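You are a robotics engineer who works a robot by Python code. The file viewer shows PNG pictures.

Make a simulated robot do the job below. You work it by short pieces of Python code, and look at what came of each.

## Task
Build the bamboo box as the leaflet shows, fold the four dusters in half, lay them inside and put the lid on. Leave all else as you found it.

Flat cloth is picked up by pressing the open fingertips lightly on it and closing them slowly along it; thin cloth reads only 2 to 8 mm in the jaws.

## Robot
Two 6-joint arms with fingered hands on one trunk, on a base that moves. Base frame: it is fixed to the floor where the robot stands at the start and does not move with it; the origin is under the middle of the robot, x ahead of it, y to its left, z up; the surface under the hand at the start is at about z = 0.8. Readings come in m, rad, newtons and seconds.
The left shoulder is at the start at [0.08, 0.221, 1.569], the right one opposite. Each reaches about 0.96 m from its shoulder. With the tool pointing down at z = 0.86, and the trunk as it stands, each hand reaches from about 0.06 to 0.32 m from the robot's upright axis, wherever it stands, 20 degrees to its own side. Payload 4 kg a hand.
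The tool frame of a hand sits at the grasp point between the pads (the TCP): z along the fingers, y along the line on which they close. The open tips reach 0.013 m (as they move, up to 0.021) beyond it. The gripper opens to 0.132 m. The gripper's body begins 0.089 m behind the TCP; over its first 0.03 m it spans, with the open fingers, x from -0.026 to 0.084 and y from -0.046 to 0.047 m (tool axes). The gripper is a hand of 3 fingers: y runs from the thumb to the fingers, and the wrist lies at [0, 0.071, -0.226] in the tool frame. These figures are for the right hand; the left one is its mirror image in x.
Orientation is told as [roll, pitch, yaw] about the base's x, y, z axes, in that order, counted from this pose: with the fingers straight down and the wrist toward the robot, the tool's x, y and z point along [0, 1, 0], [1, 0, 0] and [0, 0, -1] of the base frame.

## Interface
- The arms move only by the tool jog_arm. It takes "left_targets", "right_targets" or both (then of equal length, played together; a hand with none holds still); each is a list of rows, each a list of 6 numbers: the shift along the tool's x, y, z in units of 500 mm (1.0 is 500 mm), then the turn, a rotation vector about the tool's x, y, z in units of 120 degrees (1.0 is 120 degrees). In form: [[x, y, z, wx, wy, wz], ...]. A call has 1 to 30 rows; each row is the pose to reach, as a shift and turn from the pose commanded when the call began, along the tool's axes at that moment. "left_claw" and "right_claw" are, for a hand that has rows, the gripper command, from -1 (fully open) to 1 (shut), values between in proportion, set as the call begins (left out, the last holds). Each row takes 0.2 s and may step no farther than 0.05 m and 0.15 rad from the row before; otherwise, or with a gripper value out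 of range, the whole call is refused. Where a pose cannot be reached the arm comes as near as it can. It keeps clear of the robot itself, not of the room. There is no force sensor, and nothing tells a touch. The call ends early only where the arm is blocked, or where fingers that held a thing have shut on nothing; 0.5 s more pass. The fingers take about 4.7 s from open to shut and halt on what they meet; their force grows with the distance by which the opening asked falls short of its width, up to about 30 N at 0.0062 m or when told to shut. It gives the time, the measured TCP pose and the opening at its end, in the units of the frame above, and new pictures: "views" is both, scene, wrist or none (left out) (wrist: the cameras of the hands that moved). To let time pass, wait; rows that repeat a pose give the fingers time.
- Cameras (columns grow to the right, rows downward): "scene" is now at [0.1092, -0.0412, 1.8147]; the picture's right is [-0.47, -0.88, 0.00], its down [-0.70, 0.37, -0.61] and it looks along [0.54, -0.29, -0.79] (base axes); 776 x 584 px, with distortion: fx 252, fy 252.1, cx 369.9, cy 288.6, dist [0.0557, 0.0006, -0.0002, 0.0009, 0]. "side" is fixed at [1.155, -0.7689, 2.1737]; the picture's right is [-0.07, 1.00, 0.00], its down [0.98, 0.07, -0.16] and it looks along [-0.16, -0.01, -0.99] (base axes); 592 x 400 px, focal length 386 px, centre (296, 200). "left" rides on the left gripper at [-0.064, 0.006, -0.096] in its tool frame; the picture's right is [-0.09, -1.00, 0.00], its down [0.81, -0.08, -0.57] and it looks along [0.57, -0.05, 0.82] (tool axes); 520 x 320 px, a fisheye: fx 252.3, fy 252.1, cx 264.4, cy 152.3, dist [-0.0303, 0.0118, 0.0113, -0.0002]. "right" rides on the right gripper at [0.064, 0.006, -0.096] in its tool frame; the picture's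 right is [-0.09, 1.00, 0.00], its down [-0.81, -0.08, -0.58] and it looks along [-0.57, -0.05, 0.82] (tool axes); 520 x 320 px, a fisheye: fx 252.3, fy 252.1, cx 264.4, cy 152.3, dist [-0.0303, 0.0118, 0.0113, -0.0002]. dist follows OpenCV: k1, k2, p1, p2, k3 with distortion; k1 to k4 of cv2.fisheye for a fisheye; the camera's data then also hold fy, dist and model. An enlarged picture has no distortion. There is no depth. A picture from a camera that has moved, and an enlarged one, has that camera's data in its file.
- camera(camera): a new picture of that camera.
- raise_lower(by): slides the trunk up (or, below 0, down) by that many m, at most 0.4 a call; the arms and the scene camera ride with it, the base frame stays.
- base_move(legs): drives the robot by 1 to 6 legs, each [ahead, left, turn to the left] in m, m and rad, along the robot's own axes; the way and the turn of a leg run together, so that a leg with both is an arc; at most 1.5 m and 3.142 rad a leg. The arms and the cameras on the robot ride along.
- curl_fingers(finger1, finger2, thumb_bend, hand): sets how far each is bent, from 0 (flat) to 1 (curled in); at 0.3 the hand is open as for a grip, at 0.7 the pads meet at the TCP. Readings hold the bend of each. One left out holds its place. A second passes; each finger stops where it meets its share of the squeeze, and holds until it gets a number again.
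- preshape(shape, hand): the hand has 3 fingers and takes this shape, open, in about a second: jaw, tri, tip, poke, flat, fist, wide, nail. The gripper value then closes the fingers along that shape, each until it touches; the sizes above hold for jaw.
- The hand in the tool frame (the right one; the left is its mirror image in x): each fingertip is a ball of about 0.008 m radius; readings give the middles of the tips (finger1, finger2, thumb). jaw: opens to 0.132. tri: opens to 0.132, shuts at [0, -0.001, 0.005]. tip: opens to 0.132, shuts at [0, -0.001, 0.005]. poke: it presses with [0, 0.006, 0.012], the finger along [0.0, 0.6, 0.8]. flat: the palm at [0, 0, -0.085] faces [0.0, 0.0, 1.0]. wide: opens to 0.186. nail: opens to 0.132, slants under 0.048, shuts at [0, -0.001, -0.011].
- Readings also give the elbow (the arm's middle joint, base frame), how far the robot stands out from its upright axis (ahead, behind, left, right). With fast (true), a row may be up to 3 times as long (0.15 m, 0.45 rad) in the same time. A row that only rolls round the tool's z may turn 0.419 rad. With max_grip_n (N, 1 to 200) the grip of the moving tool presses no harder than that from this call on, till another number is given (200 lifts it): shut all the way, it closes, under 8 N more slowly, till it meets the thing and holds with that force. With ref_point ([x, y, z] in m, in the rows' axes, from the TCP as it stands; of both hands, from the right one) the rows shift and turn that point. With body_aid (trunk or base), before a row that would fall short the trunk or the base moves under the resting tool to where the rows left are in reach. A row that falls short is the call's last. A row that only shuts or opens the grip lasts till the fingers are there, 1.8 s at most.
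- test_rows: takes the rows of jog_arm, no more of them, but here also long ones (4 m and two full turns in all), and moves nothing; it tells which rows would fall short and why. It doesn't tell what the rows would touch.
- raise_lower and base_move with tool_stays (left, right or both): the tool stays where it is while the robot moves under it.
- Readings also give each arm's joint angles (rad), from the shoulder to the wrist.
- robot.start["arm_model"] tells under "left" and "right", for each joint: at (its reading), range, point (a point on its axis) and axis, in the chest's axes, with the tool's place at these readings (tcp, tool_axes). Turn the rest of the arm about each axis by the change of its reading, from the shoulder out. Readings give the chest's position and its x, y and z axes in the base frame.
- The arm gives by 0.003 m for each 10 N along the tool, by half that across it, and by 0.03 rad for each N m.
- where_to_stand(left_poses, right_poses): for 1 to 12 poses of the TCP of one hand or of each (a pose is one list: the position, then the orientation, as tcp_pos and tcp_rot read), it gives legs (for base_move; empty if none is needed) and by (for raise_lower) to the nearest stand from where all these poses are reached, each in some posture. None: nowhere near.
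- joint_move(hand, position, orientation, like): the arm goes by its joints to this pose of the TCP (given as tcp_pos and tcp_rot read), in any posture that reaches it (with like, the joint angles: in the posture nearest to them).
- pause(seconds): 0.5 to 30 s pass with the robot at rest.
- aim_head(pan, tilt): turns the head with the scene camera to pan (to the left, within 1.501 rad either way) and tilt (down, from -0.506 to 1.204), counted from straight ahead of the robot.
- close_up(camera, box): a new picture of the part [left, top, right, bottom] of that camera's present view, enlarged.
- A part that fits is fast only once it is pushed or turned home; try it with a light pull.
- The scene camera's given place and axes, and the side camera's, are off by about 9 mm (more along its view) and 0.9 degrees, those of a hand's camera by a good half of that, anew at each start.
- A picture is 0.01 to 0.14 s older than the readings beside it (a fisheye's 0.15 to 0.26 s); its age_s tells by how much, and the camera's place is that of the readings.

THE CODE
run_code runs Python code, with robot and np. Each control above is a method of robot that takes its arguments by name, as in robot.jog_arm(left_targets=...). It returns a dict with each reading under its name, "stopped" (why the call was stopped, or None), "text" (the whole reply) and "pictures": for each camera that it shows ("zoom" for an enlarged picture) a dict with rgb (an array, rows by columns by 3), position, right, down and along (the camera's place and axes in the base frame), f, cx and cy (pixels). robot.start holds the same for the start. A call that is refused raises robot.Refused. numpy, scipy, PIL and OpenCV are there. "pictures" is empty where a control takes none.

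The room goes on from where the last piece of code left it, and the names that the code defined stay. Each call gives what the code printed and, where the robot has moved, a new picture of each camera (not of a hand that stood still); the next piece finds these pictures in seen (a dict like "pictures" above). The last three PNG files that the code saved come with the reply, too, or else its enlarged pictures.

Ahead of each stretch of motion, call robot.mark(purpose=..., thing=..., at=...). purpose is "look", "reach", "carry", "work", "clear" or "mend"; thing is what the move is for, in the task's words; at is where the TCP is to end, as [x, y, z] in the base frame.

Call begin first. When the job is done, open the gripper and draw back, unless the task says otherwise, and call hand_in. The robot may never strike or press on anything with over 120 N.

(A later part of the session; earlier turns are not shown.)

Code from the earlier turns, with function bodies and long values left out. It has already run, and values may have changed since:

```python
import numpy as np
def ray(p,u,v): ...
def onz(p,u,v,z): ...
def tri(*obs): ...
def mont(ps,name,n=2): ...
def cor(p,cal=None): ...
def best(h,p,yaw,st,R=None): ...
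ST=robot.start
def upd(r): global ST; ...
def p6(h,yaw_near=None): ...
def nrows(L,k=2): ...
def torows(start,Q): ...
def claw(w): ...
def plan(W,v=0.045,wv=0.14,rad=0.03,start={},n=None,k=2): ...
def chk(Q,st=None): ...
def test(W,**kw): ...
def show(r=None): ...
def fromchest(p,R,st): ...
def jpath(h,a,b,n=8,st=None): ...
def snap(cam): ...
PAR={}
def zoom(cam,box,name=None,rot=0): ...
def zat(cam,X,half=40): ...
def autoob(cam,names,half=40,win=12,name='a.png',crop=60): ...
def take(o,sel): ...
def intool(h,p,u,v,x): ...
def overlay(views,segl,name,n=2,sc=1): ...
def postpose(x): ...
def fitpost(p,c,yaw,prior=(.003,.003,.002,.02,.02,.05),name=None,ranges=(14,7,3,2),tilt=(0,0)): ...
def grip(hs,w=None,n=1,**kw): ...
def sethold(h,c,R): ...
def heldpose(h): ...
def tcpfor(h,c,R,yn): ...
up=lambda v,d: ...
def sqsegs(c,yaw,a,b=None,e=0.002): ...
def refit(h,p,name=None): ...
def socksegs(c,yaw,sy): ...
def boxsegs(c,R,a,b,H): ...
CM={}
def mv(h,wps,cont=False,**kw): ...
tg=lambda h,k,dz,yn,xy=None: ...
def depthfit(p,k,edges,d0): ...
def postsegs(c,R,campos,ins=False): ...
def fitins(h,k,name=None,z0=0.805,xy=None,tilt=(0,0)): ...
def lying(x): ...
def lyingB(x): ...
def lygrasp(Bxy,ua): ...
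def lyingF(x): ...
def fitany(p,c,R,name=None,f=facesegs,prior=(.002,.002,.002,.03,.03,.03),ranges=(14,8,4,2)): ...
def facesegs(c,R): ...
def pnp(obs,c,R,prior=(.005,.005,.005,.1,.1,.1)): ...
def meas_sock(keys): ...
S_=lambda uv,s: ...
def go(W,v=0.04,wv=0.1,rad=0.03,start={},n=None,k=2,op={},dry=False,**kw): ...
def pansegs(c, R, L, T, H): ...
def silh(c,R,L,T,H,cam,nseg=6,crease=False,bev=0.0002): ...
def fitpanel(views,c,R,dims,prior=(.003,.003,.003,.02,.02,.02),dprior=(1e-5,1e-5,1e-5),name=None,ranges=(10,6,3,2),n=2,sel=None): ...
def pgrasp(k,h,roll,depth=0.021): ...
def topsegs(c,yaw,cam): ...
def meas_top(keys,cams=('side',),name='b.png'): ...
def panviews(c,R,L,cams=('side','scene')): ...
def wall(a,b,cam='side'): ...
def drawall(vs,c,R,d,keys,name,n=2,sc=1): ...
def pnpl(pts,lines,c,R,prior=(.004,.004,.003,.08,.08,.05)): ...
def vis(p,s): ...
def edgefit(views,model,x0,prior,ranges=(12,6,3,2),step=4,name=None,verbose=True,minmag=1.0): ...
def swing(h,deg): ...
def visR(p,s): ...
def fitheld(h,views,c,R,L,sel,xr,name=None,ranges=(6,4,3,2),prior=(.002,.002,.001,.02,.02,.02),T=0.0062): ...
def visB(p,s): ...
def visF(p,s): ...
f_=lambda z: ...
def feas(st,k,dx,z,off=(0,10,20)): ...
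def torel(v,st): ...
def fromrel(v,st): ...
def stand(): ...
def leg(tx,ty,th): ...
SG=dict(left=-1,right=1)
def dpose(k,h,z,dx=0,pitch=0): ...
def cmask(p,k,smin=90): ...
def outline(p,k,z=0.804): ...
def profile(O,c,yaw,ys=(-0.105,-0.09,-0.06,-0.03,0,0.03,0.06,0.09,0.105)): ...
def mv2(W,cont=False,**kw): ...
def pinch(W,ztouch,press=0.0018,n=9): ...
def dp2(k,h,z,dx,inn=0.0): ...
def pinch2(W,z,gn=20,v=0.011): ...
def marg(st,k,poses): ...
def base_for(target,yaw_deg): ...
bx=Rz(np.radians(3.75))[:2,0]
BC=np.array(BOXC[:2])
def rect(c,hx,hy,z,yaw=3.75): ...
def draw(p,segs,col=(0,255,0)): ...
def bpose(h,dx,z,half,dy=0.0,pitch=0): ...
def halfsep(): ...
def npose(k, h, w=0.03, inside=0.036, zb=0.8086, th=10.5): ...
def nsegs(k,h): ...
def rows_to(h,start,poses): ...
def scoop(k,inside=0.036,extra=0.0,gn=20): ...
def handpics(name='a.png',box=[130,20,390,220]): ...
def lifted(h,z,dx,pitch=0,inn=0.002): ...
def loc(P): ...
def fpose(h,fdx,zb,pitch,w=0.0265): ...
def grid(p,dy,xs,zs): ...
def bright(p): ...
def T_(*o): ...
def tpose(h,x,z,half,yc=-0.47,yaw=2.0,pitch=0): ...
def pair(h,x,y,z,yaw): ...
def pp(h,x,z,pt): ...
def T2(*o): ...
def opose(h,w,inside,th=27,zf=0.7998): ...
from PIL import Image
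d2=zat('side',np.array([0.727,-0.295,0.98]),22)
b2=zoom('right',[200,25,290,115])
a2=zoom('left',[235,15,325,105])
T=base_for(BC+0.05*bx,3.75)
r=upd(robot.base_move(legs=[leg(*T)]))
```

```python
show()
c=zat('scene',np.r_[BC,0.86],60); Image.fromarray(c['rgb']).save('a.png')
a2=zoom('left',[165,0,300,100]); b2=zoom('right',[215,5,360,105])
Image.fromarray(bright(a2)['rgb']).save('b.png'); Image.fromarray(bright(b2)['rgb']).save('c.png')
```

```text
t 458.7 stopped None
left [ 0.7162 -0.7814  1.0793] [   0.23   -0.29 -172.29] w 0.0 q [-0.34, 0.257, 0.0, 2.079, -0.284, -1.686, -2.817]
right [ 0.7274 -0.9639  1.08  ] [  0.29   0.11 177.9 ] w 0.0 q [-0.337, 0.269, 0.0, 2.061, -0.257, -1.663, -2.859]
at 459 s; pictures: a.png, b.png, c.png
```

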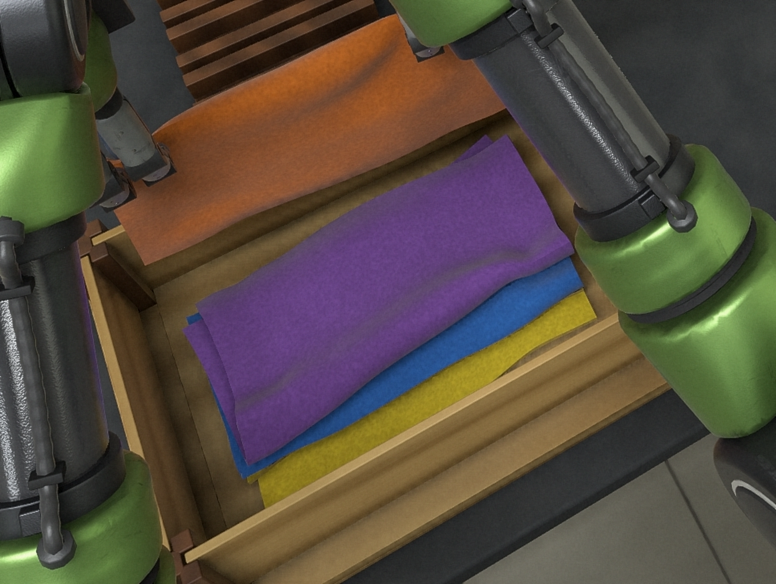

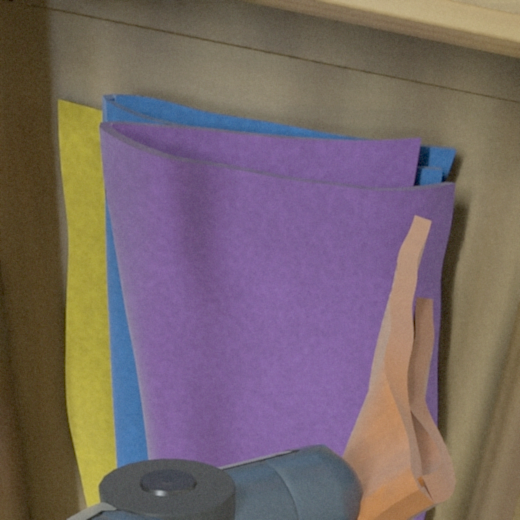

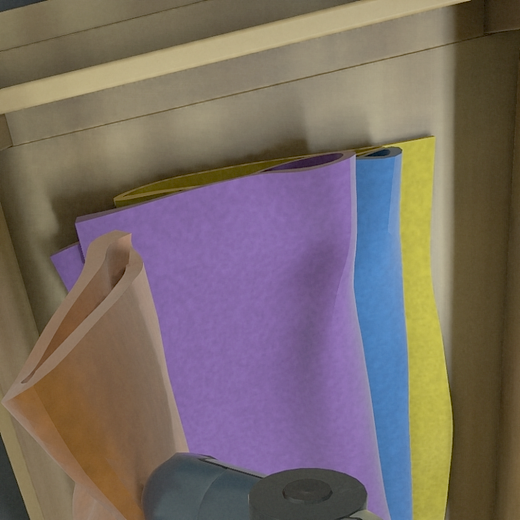

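```python
C=cor(c); A=cor(a2); B=cor(b2)
print('purple L top corner',T_((C,197,304),(A,455,183)))
print('purple L low corner',T_((C,185,330),(A,420,139)))
print('purple L nose',T_((C,247,463),(A,101,128)))
print('purple R top corner',T_((C,506,134),(B,76,219)))
print('purple R low corner',T_((C,486,135),(B,52,256)))
print('purple R nose',T_((C,573,250),(B,355,155)))
print('yellow R',T_((C,596,320),(B,434,137)))
print('orange L',T_((C,143,265),(A,422,218)))
```

```text
purple L top corner (array([0.0698, 0.1214, 0.8383]), array([0.2, 0.2]))
purple L low corner (array([0.0542, 0.1331, 0.8415]), array([0., 0.]))
purple L nose (array([-0.0552,  0.1198,  0.8512]), array([0.8, 0.8]))
purple R top corner (array([ 0.0737, -0.1219,  0.852 ]), array([1., 1.]))
purple R low corner (array([ 0.0888, -0.1092,  0.8376]), array([0.3, 0.3]))
purple R nose (array([-0.0345, -0.1237,  0.8558]), array([0.1, 0.1]))
yellow R (array([-0.0739, -0.1192,  0.8188]), array([0.5, 0.5]))
orange L (array([0.0524, 0.123 , 0.9509]), array([1.2, 1.2]))
at 459 s; pictures: none, as the robot has not moved
```

```python
hs=halfsep()
path=[(0.055,1.035),(0.067,0.995),(0.060,0.972),(0.040,0.945),(0.003,0.912)]
endx=dict(left=-0.030,right=-0.025)
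W={h:[bpose(h,dx,z,hs,dy=-0.002) for dx,z in path]+[bpose(h,endx[h],0.888,hs,dy=-0.002)] for h in SG}
robot.mark(purpose='carry',thing='orange duster',at=[float(x) for x in W['left'][-1][:3]])
mv2(W,v=0.013,wv=0.05,k=3,rad=0.02)
snap('scene'); snap('side'); snap('left'); snap('right')
a,b=handpics('a.png',[110,10,410,240])
c=zat('scene',np.r_[BC,0.86],60); Image.fromarray(c['rgb']).save('b.png')
d=zat('side',np.r_[BC,0.86],60); Image.fromarray(d['rgb']).save('c.png')
```

```text
left 21 rows -> [   0.6389   -0.7896    0.8878   -0.1146    0.1719 -170.5122] err mm [ 0.3 -1.4 -0.2] w 0.0
right 21 rows -> [  0.6559  -0.972    0.8881   0.2292   0.1146 177.9034] err mm [ 0.4 -1.6  0.1] w 0.0
at 464 s; pictures: scene, right, left, side, a.png, b.png, c.png
```

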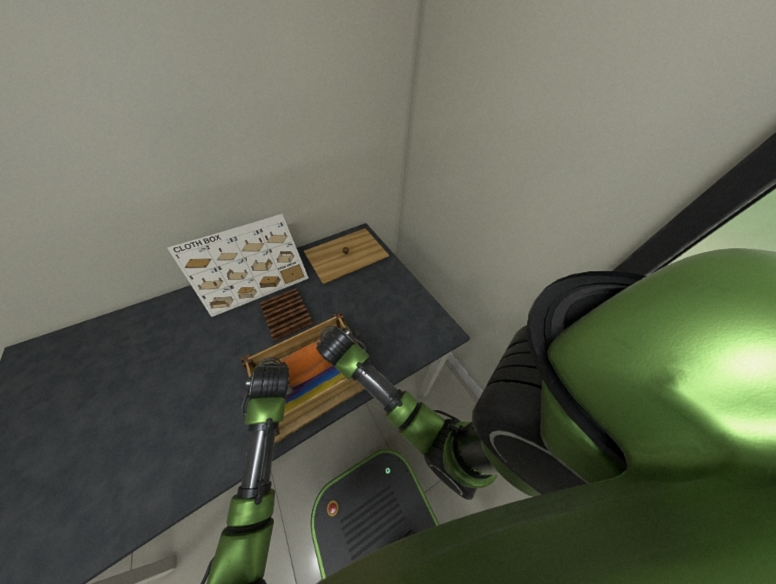

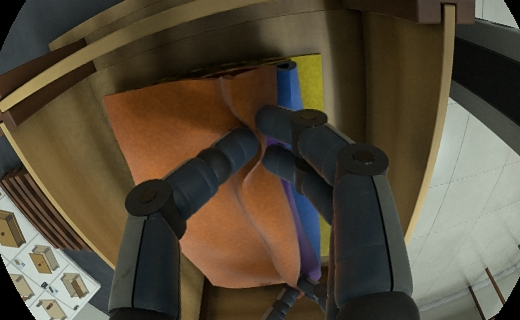

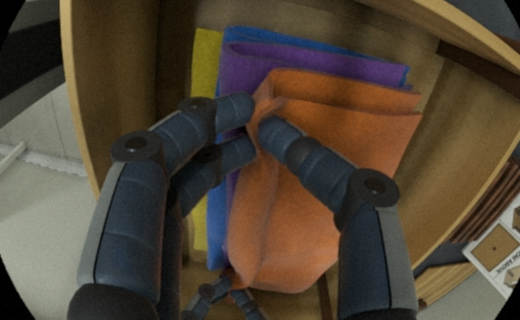

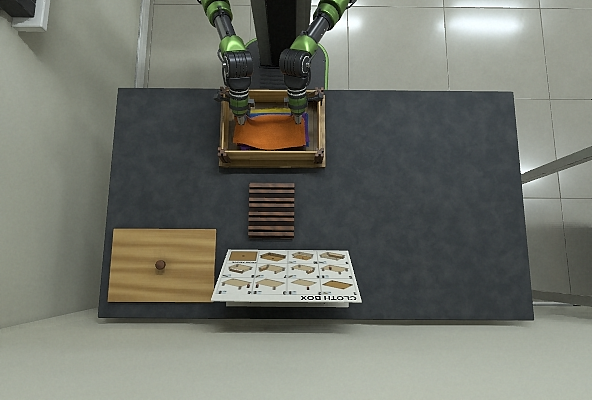

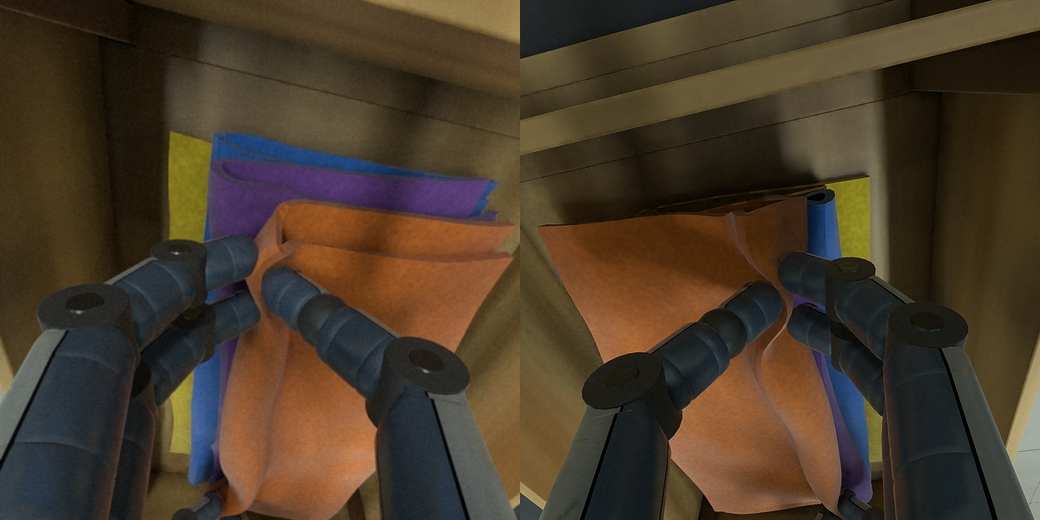

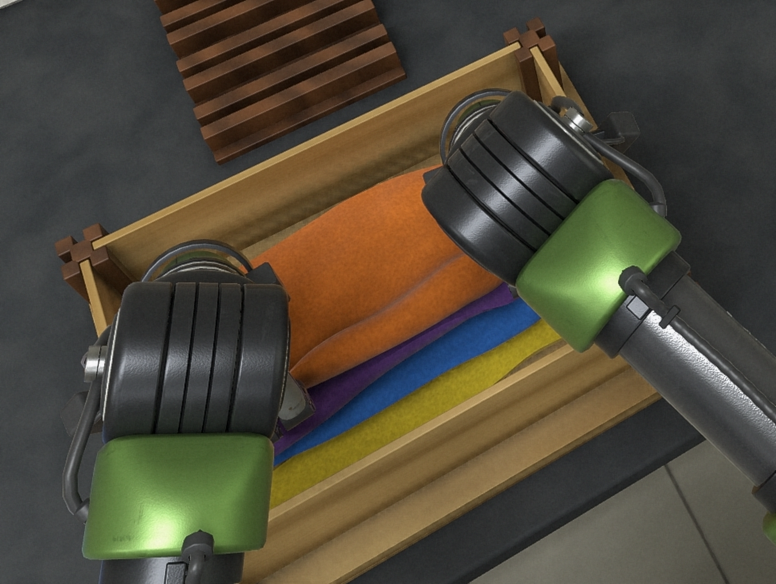

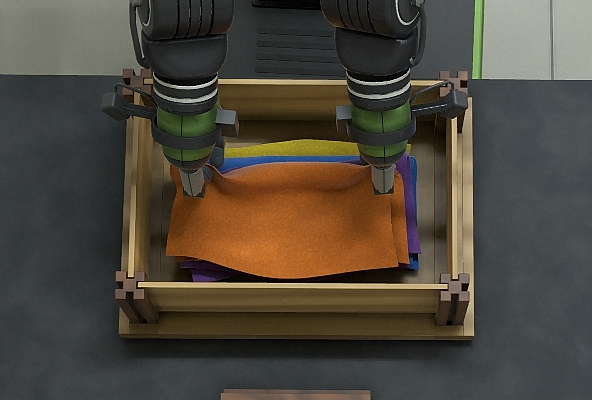

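```python
W={h:[up(CM[h],0.02),up(CM[h],0.125)] for h in SG}
robot.mark(purpose='clear',thing='orange duster',at=[float(x) for x in W['left'][-1][:3]])
grip(['left','right'],0.03)
mv2(W,v=0.025,wv=0.05,k=3,cont=True)
snap('scene'); snap('side'); snap('left'); snap('right')
a,b=handpics('a.png',[110,10,410,240])
c=zat('scene',np.r_[BC,0.86],60); Image.fromarray(c['rgb']).save('b.png')
d=zat('side',np.r_[BC,0.86],60); Image.fromarray(d['rgb']).save('c.png')
```

```text
left w 0.0332 [   0.6387   -0.7892    0.8878   -0.1146    0.1719 -170.5122] [[-0.0119, 0.023, 0.0054], [0.0121, 0.0235, 0.0045], [-0.0005, -0.024, 0.003]] None
right w 0.0308 [  0.6557  -0.972    0.888    0.2292   0.1146 177.9034] [[0.0118, 0.0234, 0.0052], [-0.012, 0.023, 0.0048], [-0.0001, -0.0246, 0.0043]] None
left 8 rows -> [   0.6384   -0.7893    1.0133   -0.1146    0.1146 -170.5122] err mm [-0.2 -1.1  0.3] w 0.0323
right 8 rows -> [  0.6558  -0.9723   1.0129   0.2292   0.2292 177.9034] err mm [ 0.3 -1.9 -0.1] w 0.0308
at 467 s; pictures: scene, right, left, side, a.png, b.png, c.png
```

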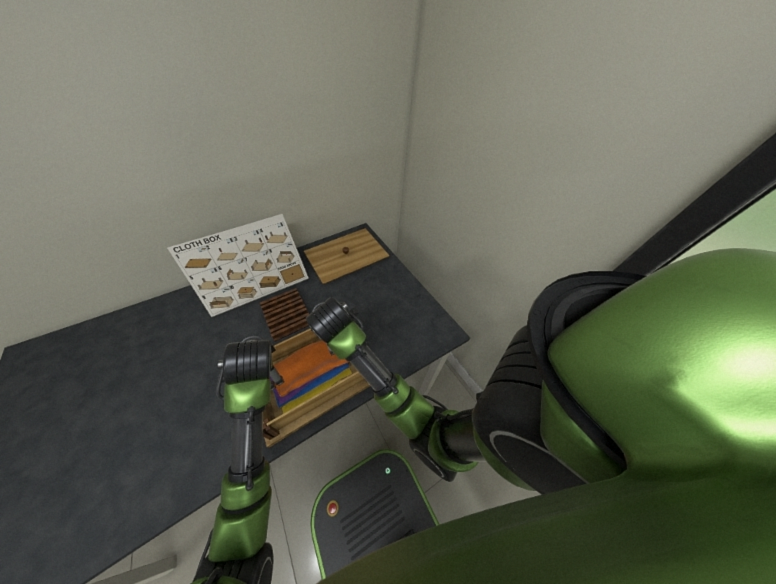

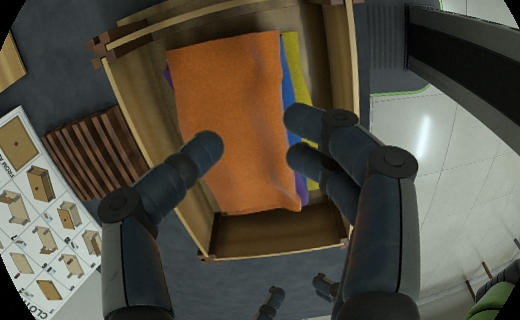

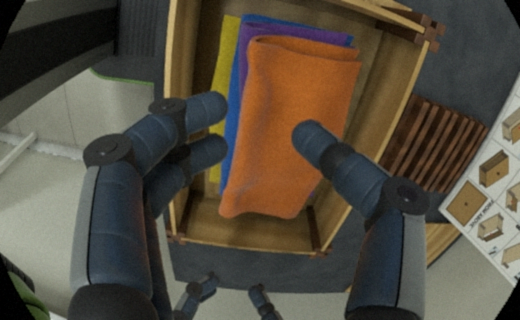

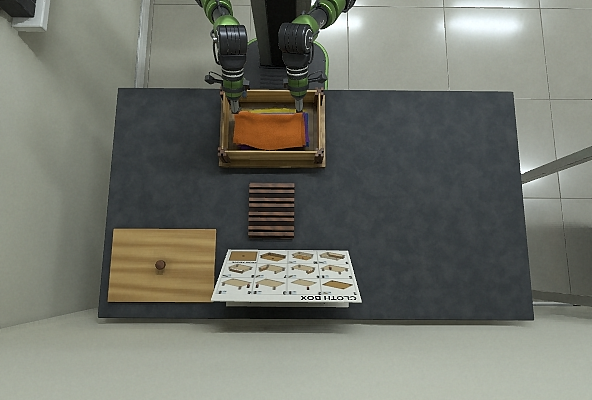

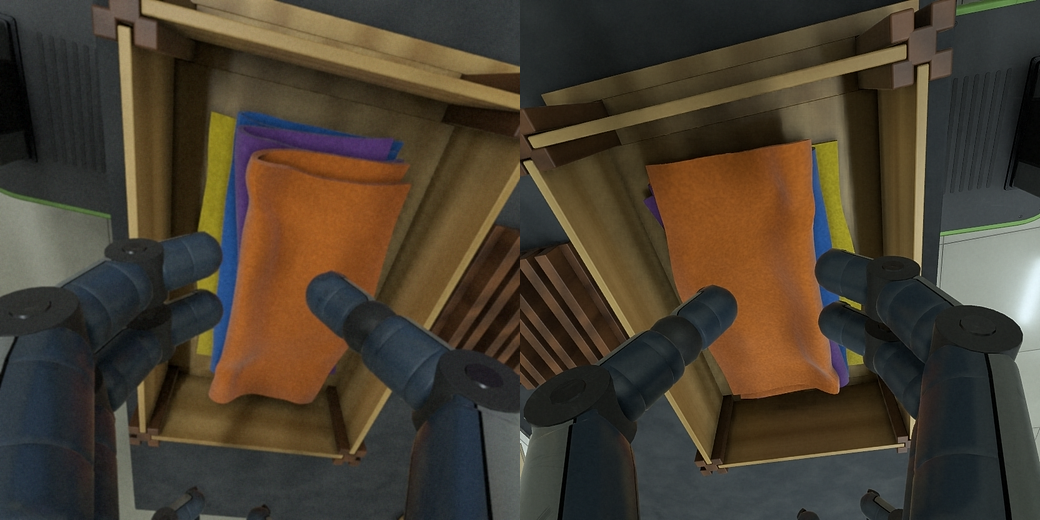

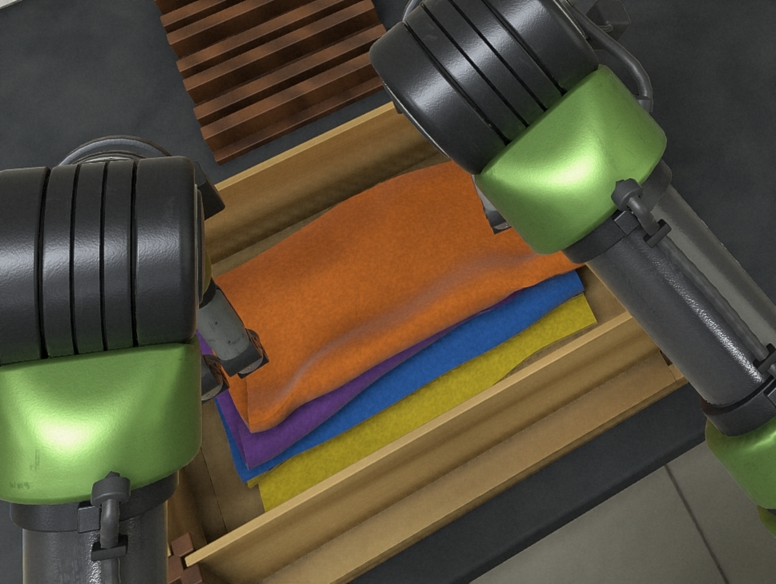

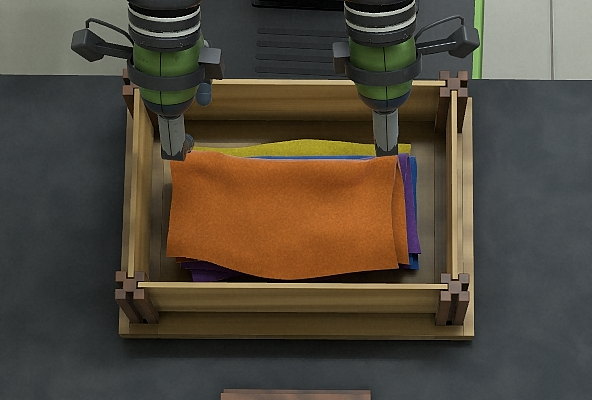

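```python
C=cor(c); D=cor(d); A=cor(a); B=cor(b)
print('nose L',T_((C,250,432),(A,250,155)))
print('nose R',T_((C,584,265),(B,812-520,141)))
print('top corner L',T_((D,398,270),(A,410,185)),'low',T_((D,409,264),(A,408,162)))
print('top corner R',T_((D,167,257),(B,646-520,166)))
print('bump R',T_((D,205,153),(A,215,402)))
l1=zoom('scene',[298,215,398,290]); Image.fromarray(l1['rgb']).save('a.png')
l2=zoom('side',[103,220,228,310]); Image.fromarray(l2['rgb']).save('b.png')
l3=zoom('scene',[225,235,320,310]); Image.fromarray(l3['rgb']).save('c.png')
```

```text
nose L (array([-0.0448,  0.1082,  0.8745]), array([0.4, 0.4]))
nose R (array([-0.0509, -0.1278,  0.8661]), array([2.5, 2.5]))
top corner L (array([0.0758, 0.108 , 0.8555]), array([0.7, 0.7])) low (array([0.0685, 0.121 , 0.8527]), array([0.5, 0.5]))
top corner R (array([ 0.0653, -0.1361,  0.8614]), array([0.5, 0.5]))
bump R (array([-0.0379, -0.0944,  0.9082]), array([5.9, 5.9]))
at 467 s; pictures: a.png, b.png, c.png
```

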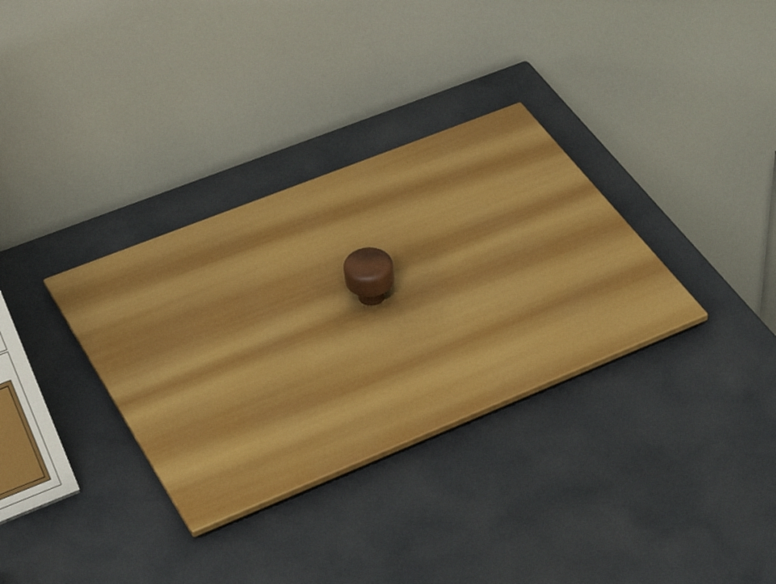

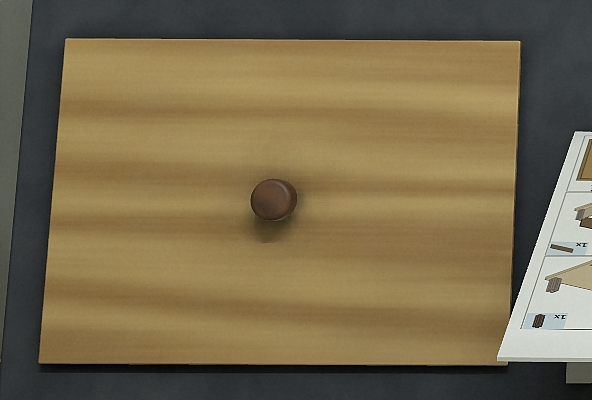

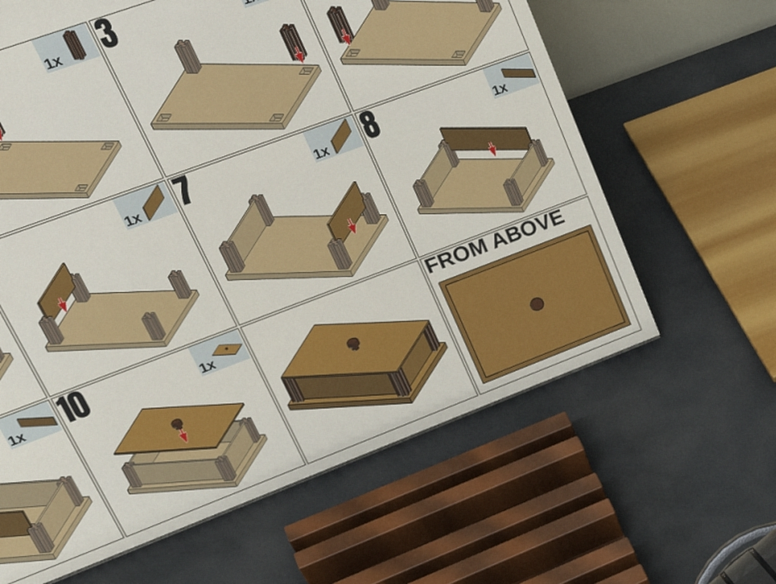

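```python
L1=cor(l1); L2=cor(l2)
pts={'FR':((707,316),(65,38.5)),'FL':((194,533),(521,41)),'BR':((521,102),(39,363)),'BL':((44,279),(508,365.5)),'knob':((368,262),(272,198.5))}
LP={}
for k,(u,v) in pts.items():
    P,e=tri((L1,*u),(L2,*v)); LP[k]=P; print(k,P.round(4),np.round(np.array(e)*1e3,1))
for z in (0.806,0.81,0.814,0.818):
    for nm,p,i in (('scene',L1,0),('side',L2,1)):
        Qs={k:onz(p,*pts[k][i],z) for k in ('FR','FL','BR','BL')}
        cen=np.mean(list(Qs.values()),0)
        dy=(Qs['FL']-Qs['FR']+Qs['BL']-Qs['BR'])/2; dx=(Qs['BL']-Qs['FL']+Qs['BR']-Qs['FR'])/2
        print(z,nm,cen.round(4),np.linalg.norm(dx).round(4),np.linalg.norm(dy).round(4),np.degrees(np.arctan2(dx[1],dx[0])).round(2),(np.degrees(np.arctan2(dy[1],dy[0]))-90).round(2))
k1=zoom('scene',[337,242,355,260]); k2=zoom('side',[152,257,170,275])
Image.fromarray(bright(k1)['rgb']).save('a.png'); Image.fromarray(bright(k2)['rgb']).save('b.png')
l4=zoom('scene',[232,268,292,305]); Image.fromarray(l4['rgb']).save('c.png')
```

```text
FR [ 1.0744 -1.4056  0.808 ] [1.3 1.3]
FL [ 1.0507 -1.0468  0.8076] [0.4 0.4]
BR [ 1.3236 -1.3898  0.8085] [0. 0.]
BL [ 1.3005 -1.0306  0.8083] [0.4 0.4]
knob [ 1.1864 -1.2172  0.8396] [0.5 0.5]
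0.806 scene [ 1.1894 -1.2187  0.806 ] 0.2514 0.3596 3.45 3.74
0.806 side [ 1.1873 -1.2191  0.806 ] 0.2505 0.3616 3.8 3.71
0.81 scene [ 1.1854 -1.2174  0.81  ] 0.2503 0.358 3.45 3.74
0.81 side [ 1.1872 -1.2177  0.81  ] 0.2498 0.3605 3.8 3.71
0.814 scene [ 1.1814 -1.2161  0.814 ] 0.2492 0.3564 3.45 3.74
0.814 side [ 1.1871 -1.2164  0.814 ] 0.249 0.3594 3.8 3.71
0.818 scene [ 1.1773 -1.2148  0.818 ] 0.248 0.3547 3.45 3.74
0.818 side [ 1.187  -1.2151  0.818 ] 0.2483 0.3584 3.8 3.71
at 467 s; pictures: a.png, b.png, c.png
```

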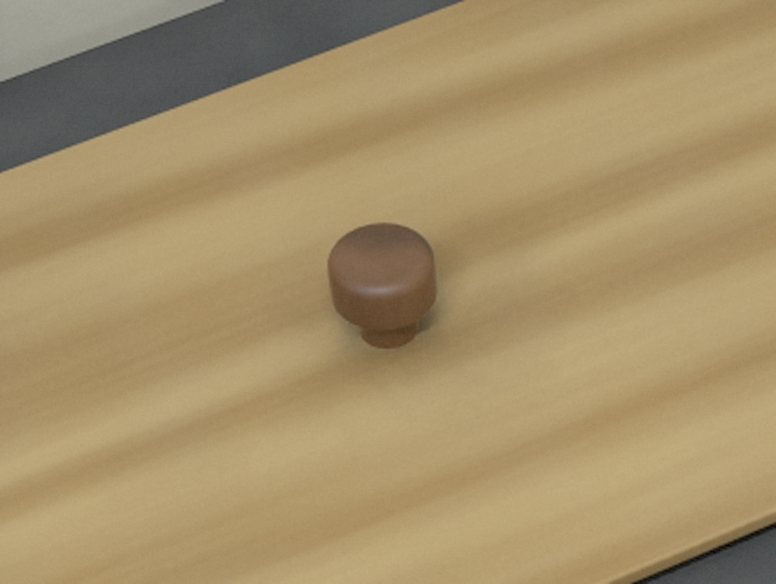

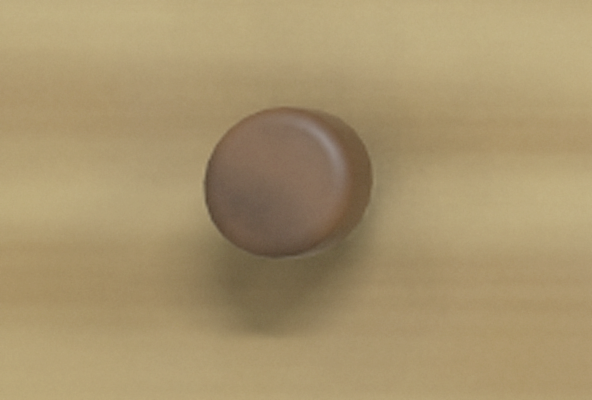

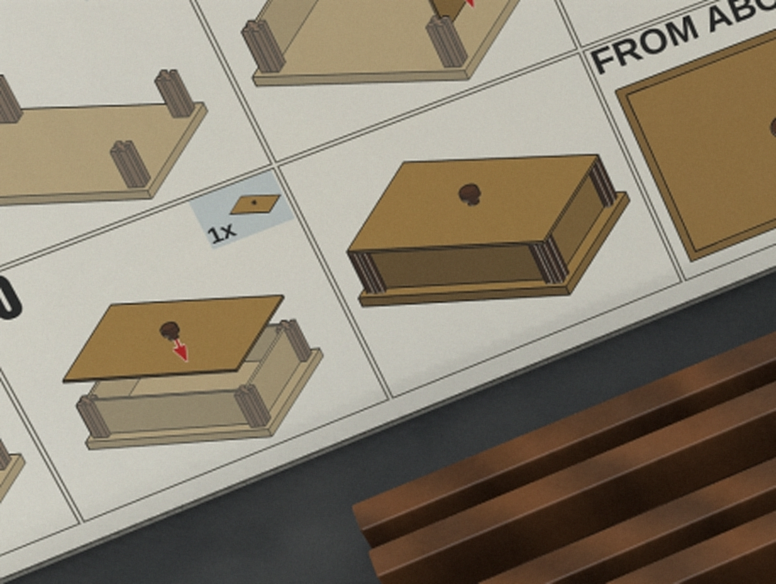

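```python
KN=np.array([1.1870,-1.2180,0.834])
for cz in (1.45,1.40):
  for yb in (-1.0,-1.05):
    for xb in (0.40,0.43,0.46,0.49):
        st=(xb,yb,0.0,cz)
        out=[]
        for yaw in (130,145,155,165):
            m,q=best('right',KN,yaw,st); m2,_=best('right',KN+[0,0,0.06],yaw,st)
            out.append('%d: %.2f/%.2f (el %.2f)'%(yaw,m,m2,q[3]))
        print(cz,yb,xb,' | '.join(out))
print(robot.where_to_stand(right_poses=[[*map(float,KN),0,0,float(np.radians(155))],[1.187,-1.218,0.9,0,0,float(np.radians(155))]])['text'])
snap('scene'); Image.fromarray(PAR['scene']['rgb']).save('a.png')
e=zoom('right',[360,0,520,160]); Image.fromarray(bright(e)['rgb']).save('b.png')
```

```text
1.45 -1.0 0.4 130: -1.00/-1.00 (el 0.03) | 145: -1.00/-1.00 (el 0.03) | 155: -1.00/0.25 (el 0.03) | 165: -1.00/0.34 (el 0.03)
1.45 -1.0 0.43 130: -1.00/0.49 (el 0.08) | 145: -1.00/0.66 (el 0.15) | 155: -1.00/0.52 (el 0.27) | 165: 0.25/0.27 (el 0.28)
1.45 -1.0 0.46 130: 0.40/0.80 (el 0.43) | 145: 0.60/0.69 (el 0.63) | 155: 0.60/0.48 (el 0.70) | 165: 0.32/0.24 (el 0.74)
1.45 -1.0 0.49 130: 0.75/0.79 (el 0.78) | 145: 0.77/0.66 (el 0.88) | 155: 0.54/0.45 (el 0.93) | 165: 0.29/0.23 (el 0.96)
1.45 -1.05 0.4 130: -1.00/-1.00 (el 0.03) | 145: -1.00/-1.00 (el 0.03) | 155: -1.00/-1.00 (el 0.03) | 165: -1.00/0.30 (el 0.03)
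1.45 -1.05 0.43 130: -1.00/0.37 (el 0.08) | 145: -1.00/0.60 (el 0.03) | 155: -1.00/0.62 (el 0.03) | 165: -1.00/0.38 (el 0.24)
1.45 -1.05 0.46 130: -1.00/0.75 (el 0.21) | 145: 0.52/0.79 (el 0.56) | 155: 0.61/0.58 (el 0.65) | 165: 0.45/0.35 (el 0.71)
1.45 -1.05 0.49 130: 0.69/0.75 (el 0.72) | 145: 0.81/0.75 (el 0.84) | 155: 0.66/0.55 (el 0.90) | 165: 0.41/0.33 (el 0.93)
1.4 -1.0 0.4 130: -1.00/0.37 (el 0.09) | 145: -1.00/0.60 (el 0.14) | 155: -1.00/0.49 (el 0.28) | 165: 0.20/0.25 (el 0.23)
1.4 -1.0 0.43 130: 0.39/0.76 (el 0.43) | 145: 0.60/0.65 (el 0.64) | 155: 0.54/0.44 (el 0.71) | 165: 0.28/0.22 (el 0.75)
1.4 -1.0 0.46 130: 0.76/0.73 (el 0.79) | 145: 0.71/0.61 (el 0.90) | 155: 0.49/0.41 (el 0.95) | 165: 0.25/0.20 (el 0.98)
1.4 -1.0 0.49 130: 0.81/0.67 (el 1.01) | 145: 0.67/0.59 (el 1.09) | 155: 0.46/0.39 (el 1.12) | 165: 0.24/0.19 (el 1.15)
1.4 -1.05 0.4 130: -1.00/-1.00 (el 0.09) | 145: -1.00/0.53 (el 0.03) | 155: -1.00/0.59 (el 0.14) | 165: -1.00/0.35 (el 0.26)
1.4 -1.05 0.43 130: -1.00/0.70 (el 0.21) | 145: 0.53/0.74 (el 0.57) | 155: 0.62/0.54 (el 0.66) | 165: 0.40/0.32 (el 0.72)
1.4 -1.05 0.46 130: 0.70/0.70 (el 0.73) | 145: 0.81/0.70 (el 0.86) | 155: 0.59/0.51 (el 0.91) | 165: 0.36/0.30 (el 0.95)
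1.4 -1.05 0.49 130: 0.78/0.63 (el 0.96) | 145: 0.77/0.68 (el 1.05) | 155: 0.57/0.49 (el 1.10) | 165: 0.34/0.29 (el 1.13)
legs: [[0.3, -0.075, 0.0]]
by: -0.2
at 467 s; pictures: scene, side, a.png, b.png
```

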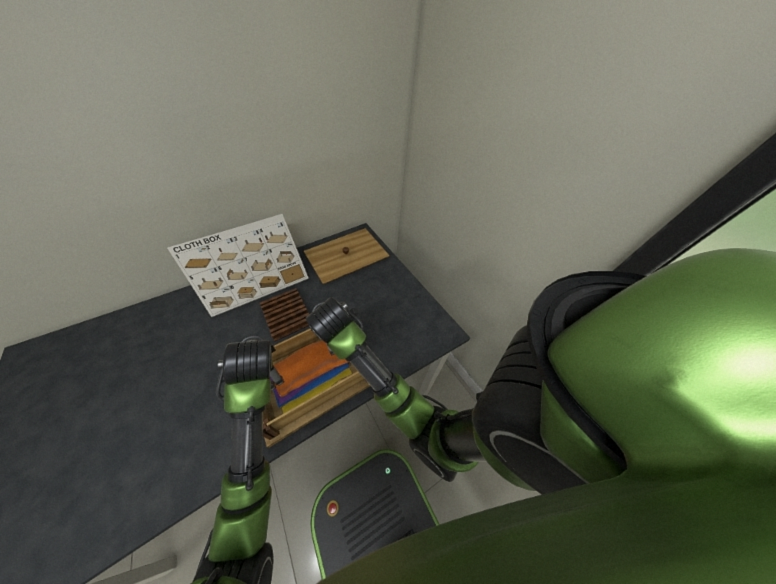

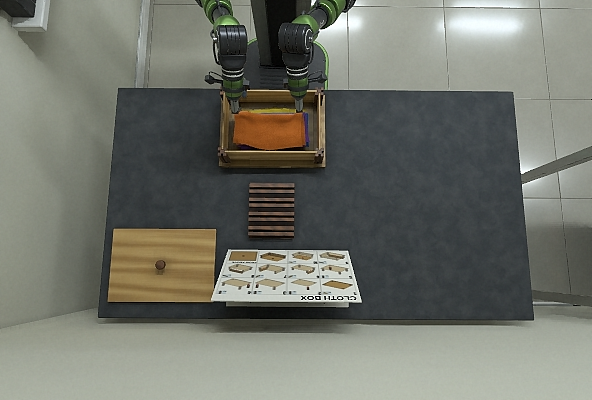

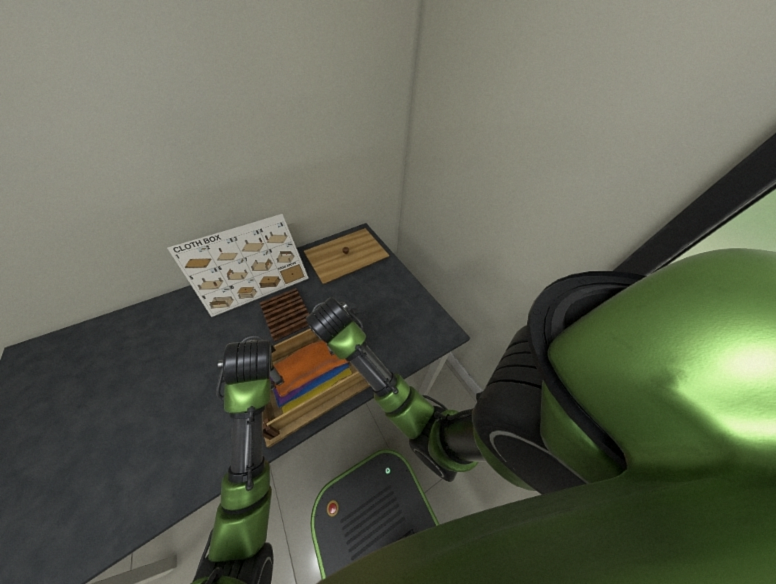

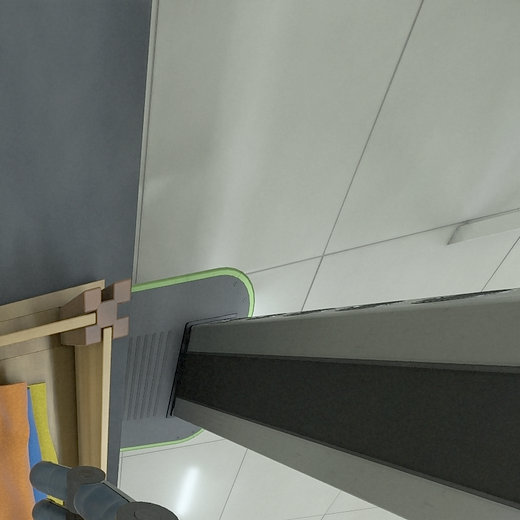

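```python
f=zoom('side',[225,0,335,100]); Image.fromarray(bright(f)['rgb']).save('a.png')
S=cor(PAR['side'])
for u,v in ((118,88),(200,89),(400,91),(513,92)): print(onz(S,u,v,0.799).round(3))
g=zoom('left',[0,0,160,160]); Image.fromarray(bright(g)['rgb']).save('b.png')
```

```text
[ 0.545 -1.473  0.799]
[ 0.526 -1.164  0.799]
[ 0.479 -0.409  0.799]
[0.452 0.019 0.799]
at 467 s; pictures: a.png, b.png
```

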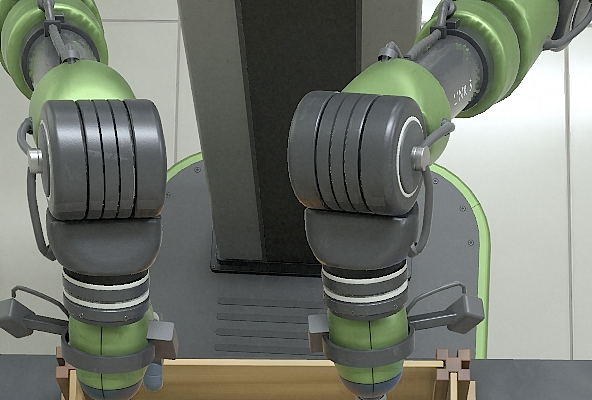

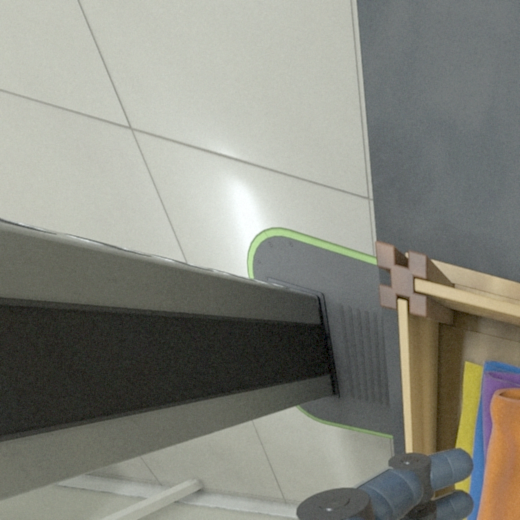

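```python
E=cor(e);F=cor(f);Gc=cor(g)
P1,e1=tri((F,212,268),(E,188,322),(Gc,338,396)); P2,e2=tri((E,170,415),(Gc,322,292))
print(P1.round(3),e1,P2.round(3),e2, ST['robot x, y, heading'])
# a line on the column's front face (edge of the dark strip), seen in side and left cameras
def line_from(pa,a1,a2,pb,b1,b2):
    na=np.cross(ray(pa,*a1),ray(pa,*a2)); nb=np.cross(ray(pb,*b1),ray(pb,*b2))
    out=[]
    for z in (0.5,0.8,1.0):
        A=np.array([na[:2],nb[:2]]); bb=np.array([na@pa['position']-na[2]*z, nb@pb['position']-nb[2]*z]); out.append(np.r_[np.linalg.solve(A,bb),z].round(3))
    return out
print(line_from(E,(186,352),(519,366),Gc,(332,372),(0,438)))
print(line_from(E,(176,397),(519,513),Gc,(325,322),(0,305)))
```

```text
[ 0.117 -1.024  0.235] [0.002072545962904134, 0.0009613458613478261, 0.0011329182676173694] [ 0.1   -0.755  0.222] [0.003541466151120438, 0.003541466151120391] [0.1825, -0.8829, 0.023]
[array([ 0.117, -0.951,  0.5  ]), array([ 0.119, -0.953,  0.8  ]), array([ 0.12 , -0.954,  1.   ])]
[array([ 0.123, -0.826,  0.5  ]), array([ 0.138, -0.83 ,  0.8  ]), array([ 0.148, -0.833,  1.   ])]
at 467 s; pictures: none, as the robot has not moved
```

```python
for cam,uvs in (('right',[(519,60),(519,100),(505,250)]),('left',[(1,70),(1,100),(15,250)]),('side',[(275,0)])):
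    p=cor(PAR[cam])
    for u,v in uvs:
        d_=ray(p,u,v); o=np.array(p['position'])
        print(cam,(u,v),[(o+d_*(x-o[0])/d_[0]).round(3) for x in (0.32,0.2,0.12)])
Image.fromarray(bright(PAR['right'])['rgb']).resize((1040,640)).save('a.png')
Image.fromarray(bright(PAR['left'])['rgb']).resize((1040,640)).save('b.png')
```

```text
right (519, 60) [array([ 0.32 , -0.989,  0.894]), array([ 0.2  , -0.969,  0.813]), array([ 0.12 , -0.956,  0.759])]
right (519, 100) [array([ 0.32 , -0.939,  0.911]), array([ 0.2  , -0.902,  0.837]), array([ 0.12 , -0.877,  0.787])]
right (505, 250) [array([ 0.32 , -0.746,  1.01 ]), array([ 0.2  , -0.637,  0.972]), array([ 0.12 , -0.564,  0.947])]
left (1, 70) [array([ 0.32 , -0.83 ,  0.908]), array([ 0.2  , -0.869,  0.828]), array([ 0.12 , -0.895,  0.775])]
left (1, 100) [array([ 0.32 , -0.866,  0.918]), array([ 0.2  , -0.92 ,  0.842]), array([ 0.12 , -0.956,  0.792])]
left (15, 250) [array([ 0.32 , -1.073,  1.008]), array([ 0.2  , -1.209,  0.967]), array([ 0.12 , -1.299,  0.94 ])]
side (275, 0) [array([ 0.32 , -0.884,  1.05 ]), array([ 0.2  , -0.901,  0.889]), array([ 0.12 , -0.913,  0.782])]
at 467 s; pictures: a.png, b.png
```

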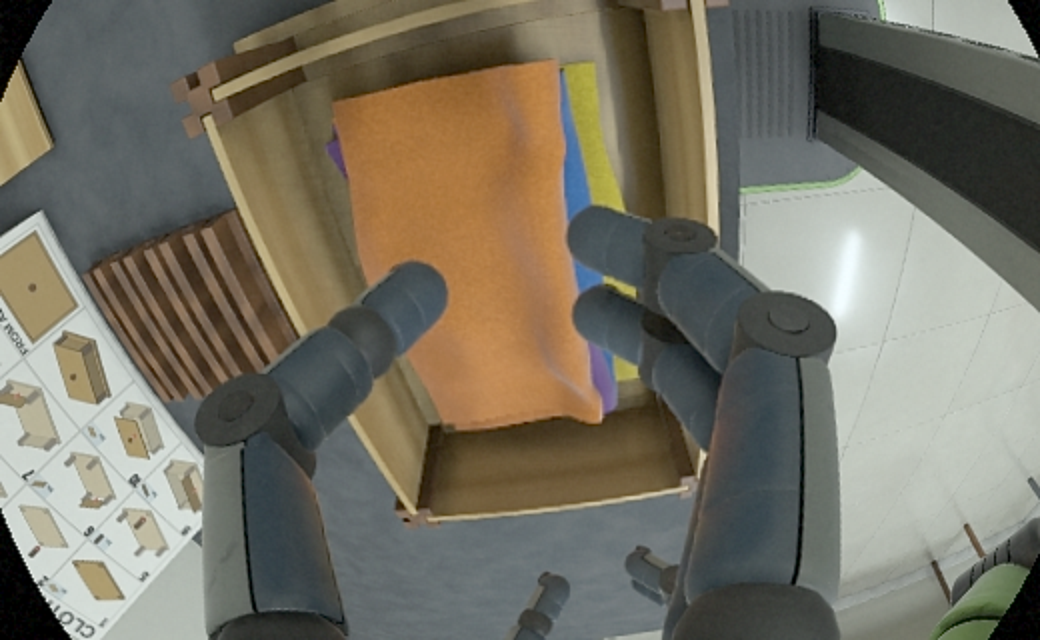

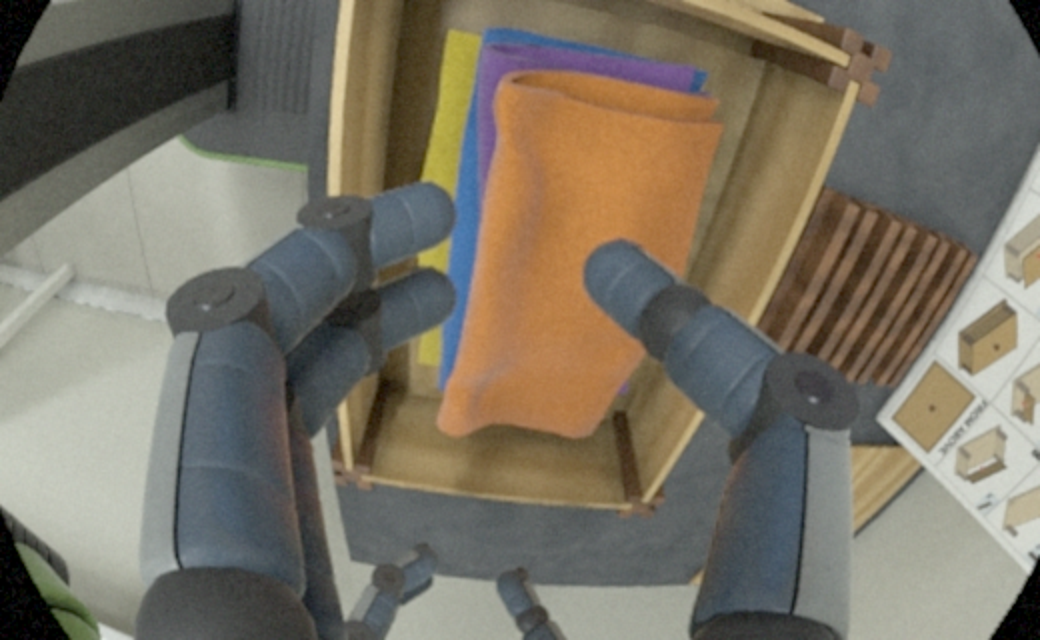

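```python
S=cor(PAR['side']); C0=cor(PAR['scene'])
print('leaflet foot R',tri((S,228,249.5),(C0,308,280))); print('leaflet top R',tri((S,211,301),(C0,283,214)))
print('leaflet foot L',tri((S,347,251),(C0,211,316)))
st=stand(); T=(0.475,-1.0,st[2]); lg=leg(*T); print(lg)
robot.mark(purpose='reach',thing='lid',at=[1.187,-1.218,0.834])
r=upd(robot.base_move(legs=[lg])); print(r['stopped'],stand()); show()
snap('scene'); snap('side')
```

```text
leaflet foot R (array([ 1.1178, -0.9965,  0.7928]), [0.003595819503591405, 0.003595819503591575])
leaflet top R (array([ 1.2709, -0.9892,  1.0583]), [0.0015871180483825456, 0.001587118048382964])
leaflet foot L (array([ 1.094 , -0.5799,  0.8062]), [0.0013105606401610534, 0.0013105606401611033])
[0.2857456631774715, -0.11874369867604344, 0.0]
None (0.4746, -0.9992, np.float64(0.02200085044779162), 1.4502)
t 470.4 stopped None
left [ 0.9264 -0.9016  1.0132] [  -0.11    0.17 -170.51] w 0.0323 q [-0.442, -0.012, 0.0, 2.19, -0.367, -1.566, -2.672]
right [ 0.9436 -1.0841  1.0131] [  0.29   0.23 177.9 ] w 0.0308 q [-0.393, 0.003, 0.0, 2.173, -0.29, -1.529, -2.777]
at 470 s; pictures: scene, right, left, side
```

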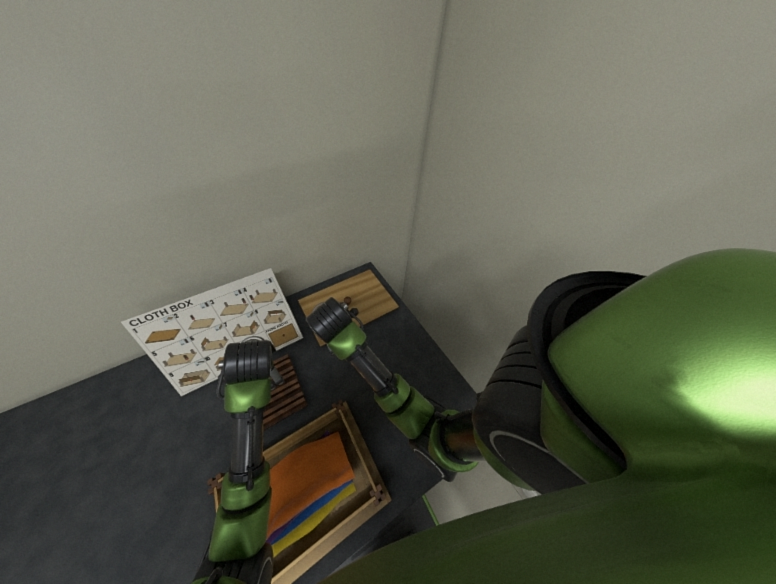

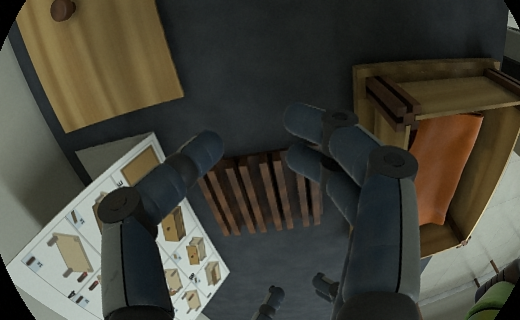

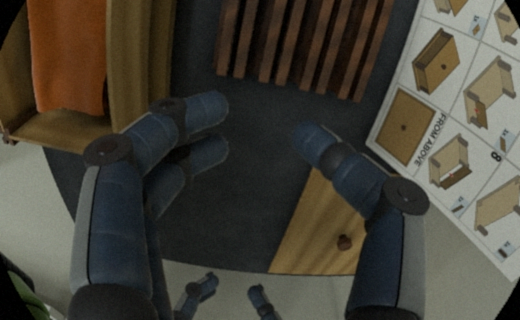

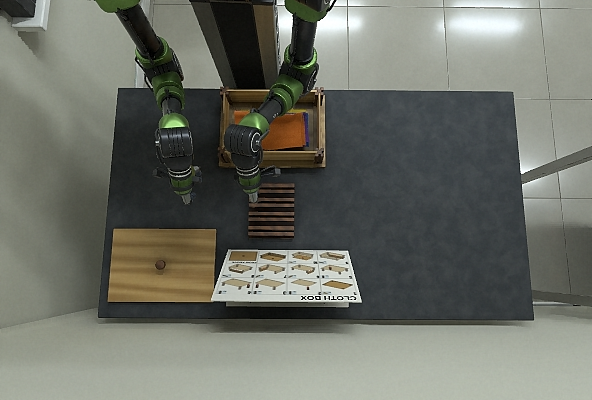

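```python
snap('left'); snap('right')
r1=zoom('right',[35,0,95,40]); r2=zoom('left',[320,220,370,265]); r3=zoom('right',[385,85,505,255]); r4=zoom('left',[0,0,150,150])
s1=zoom('scene',[255,395,405,545])
mont([bright(r1),bright(r2)],'a.png'); mont([bright(r3),bright(r4)],'b.png'); Image.fromarray(bright(s1)['rgb']).save('c.png')
```

```text
at 470 s; pictures: a.png, b.png, c.png
```

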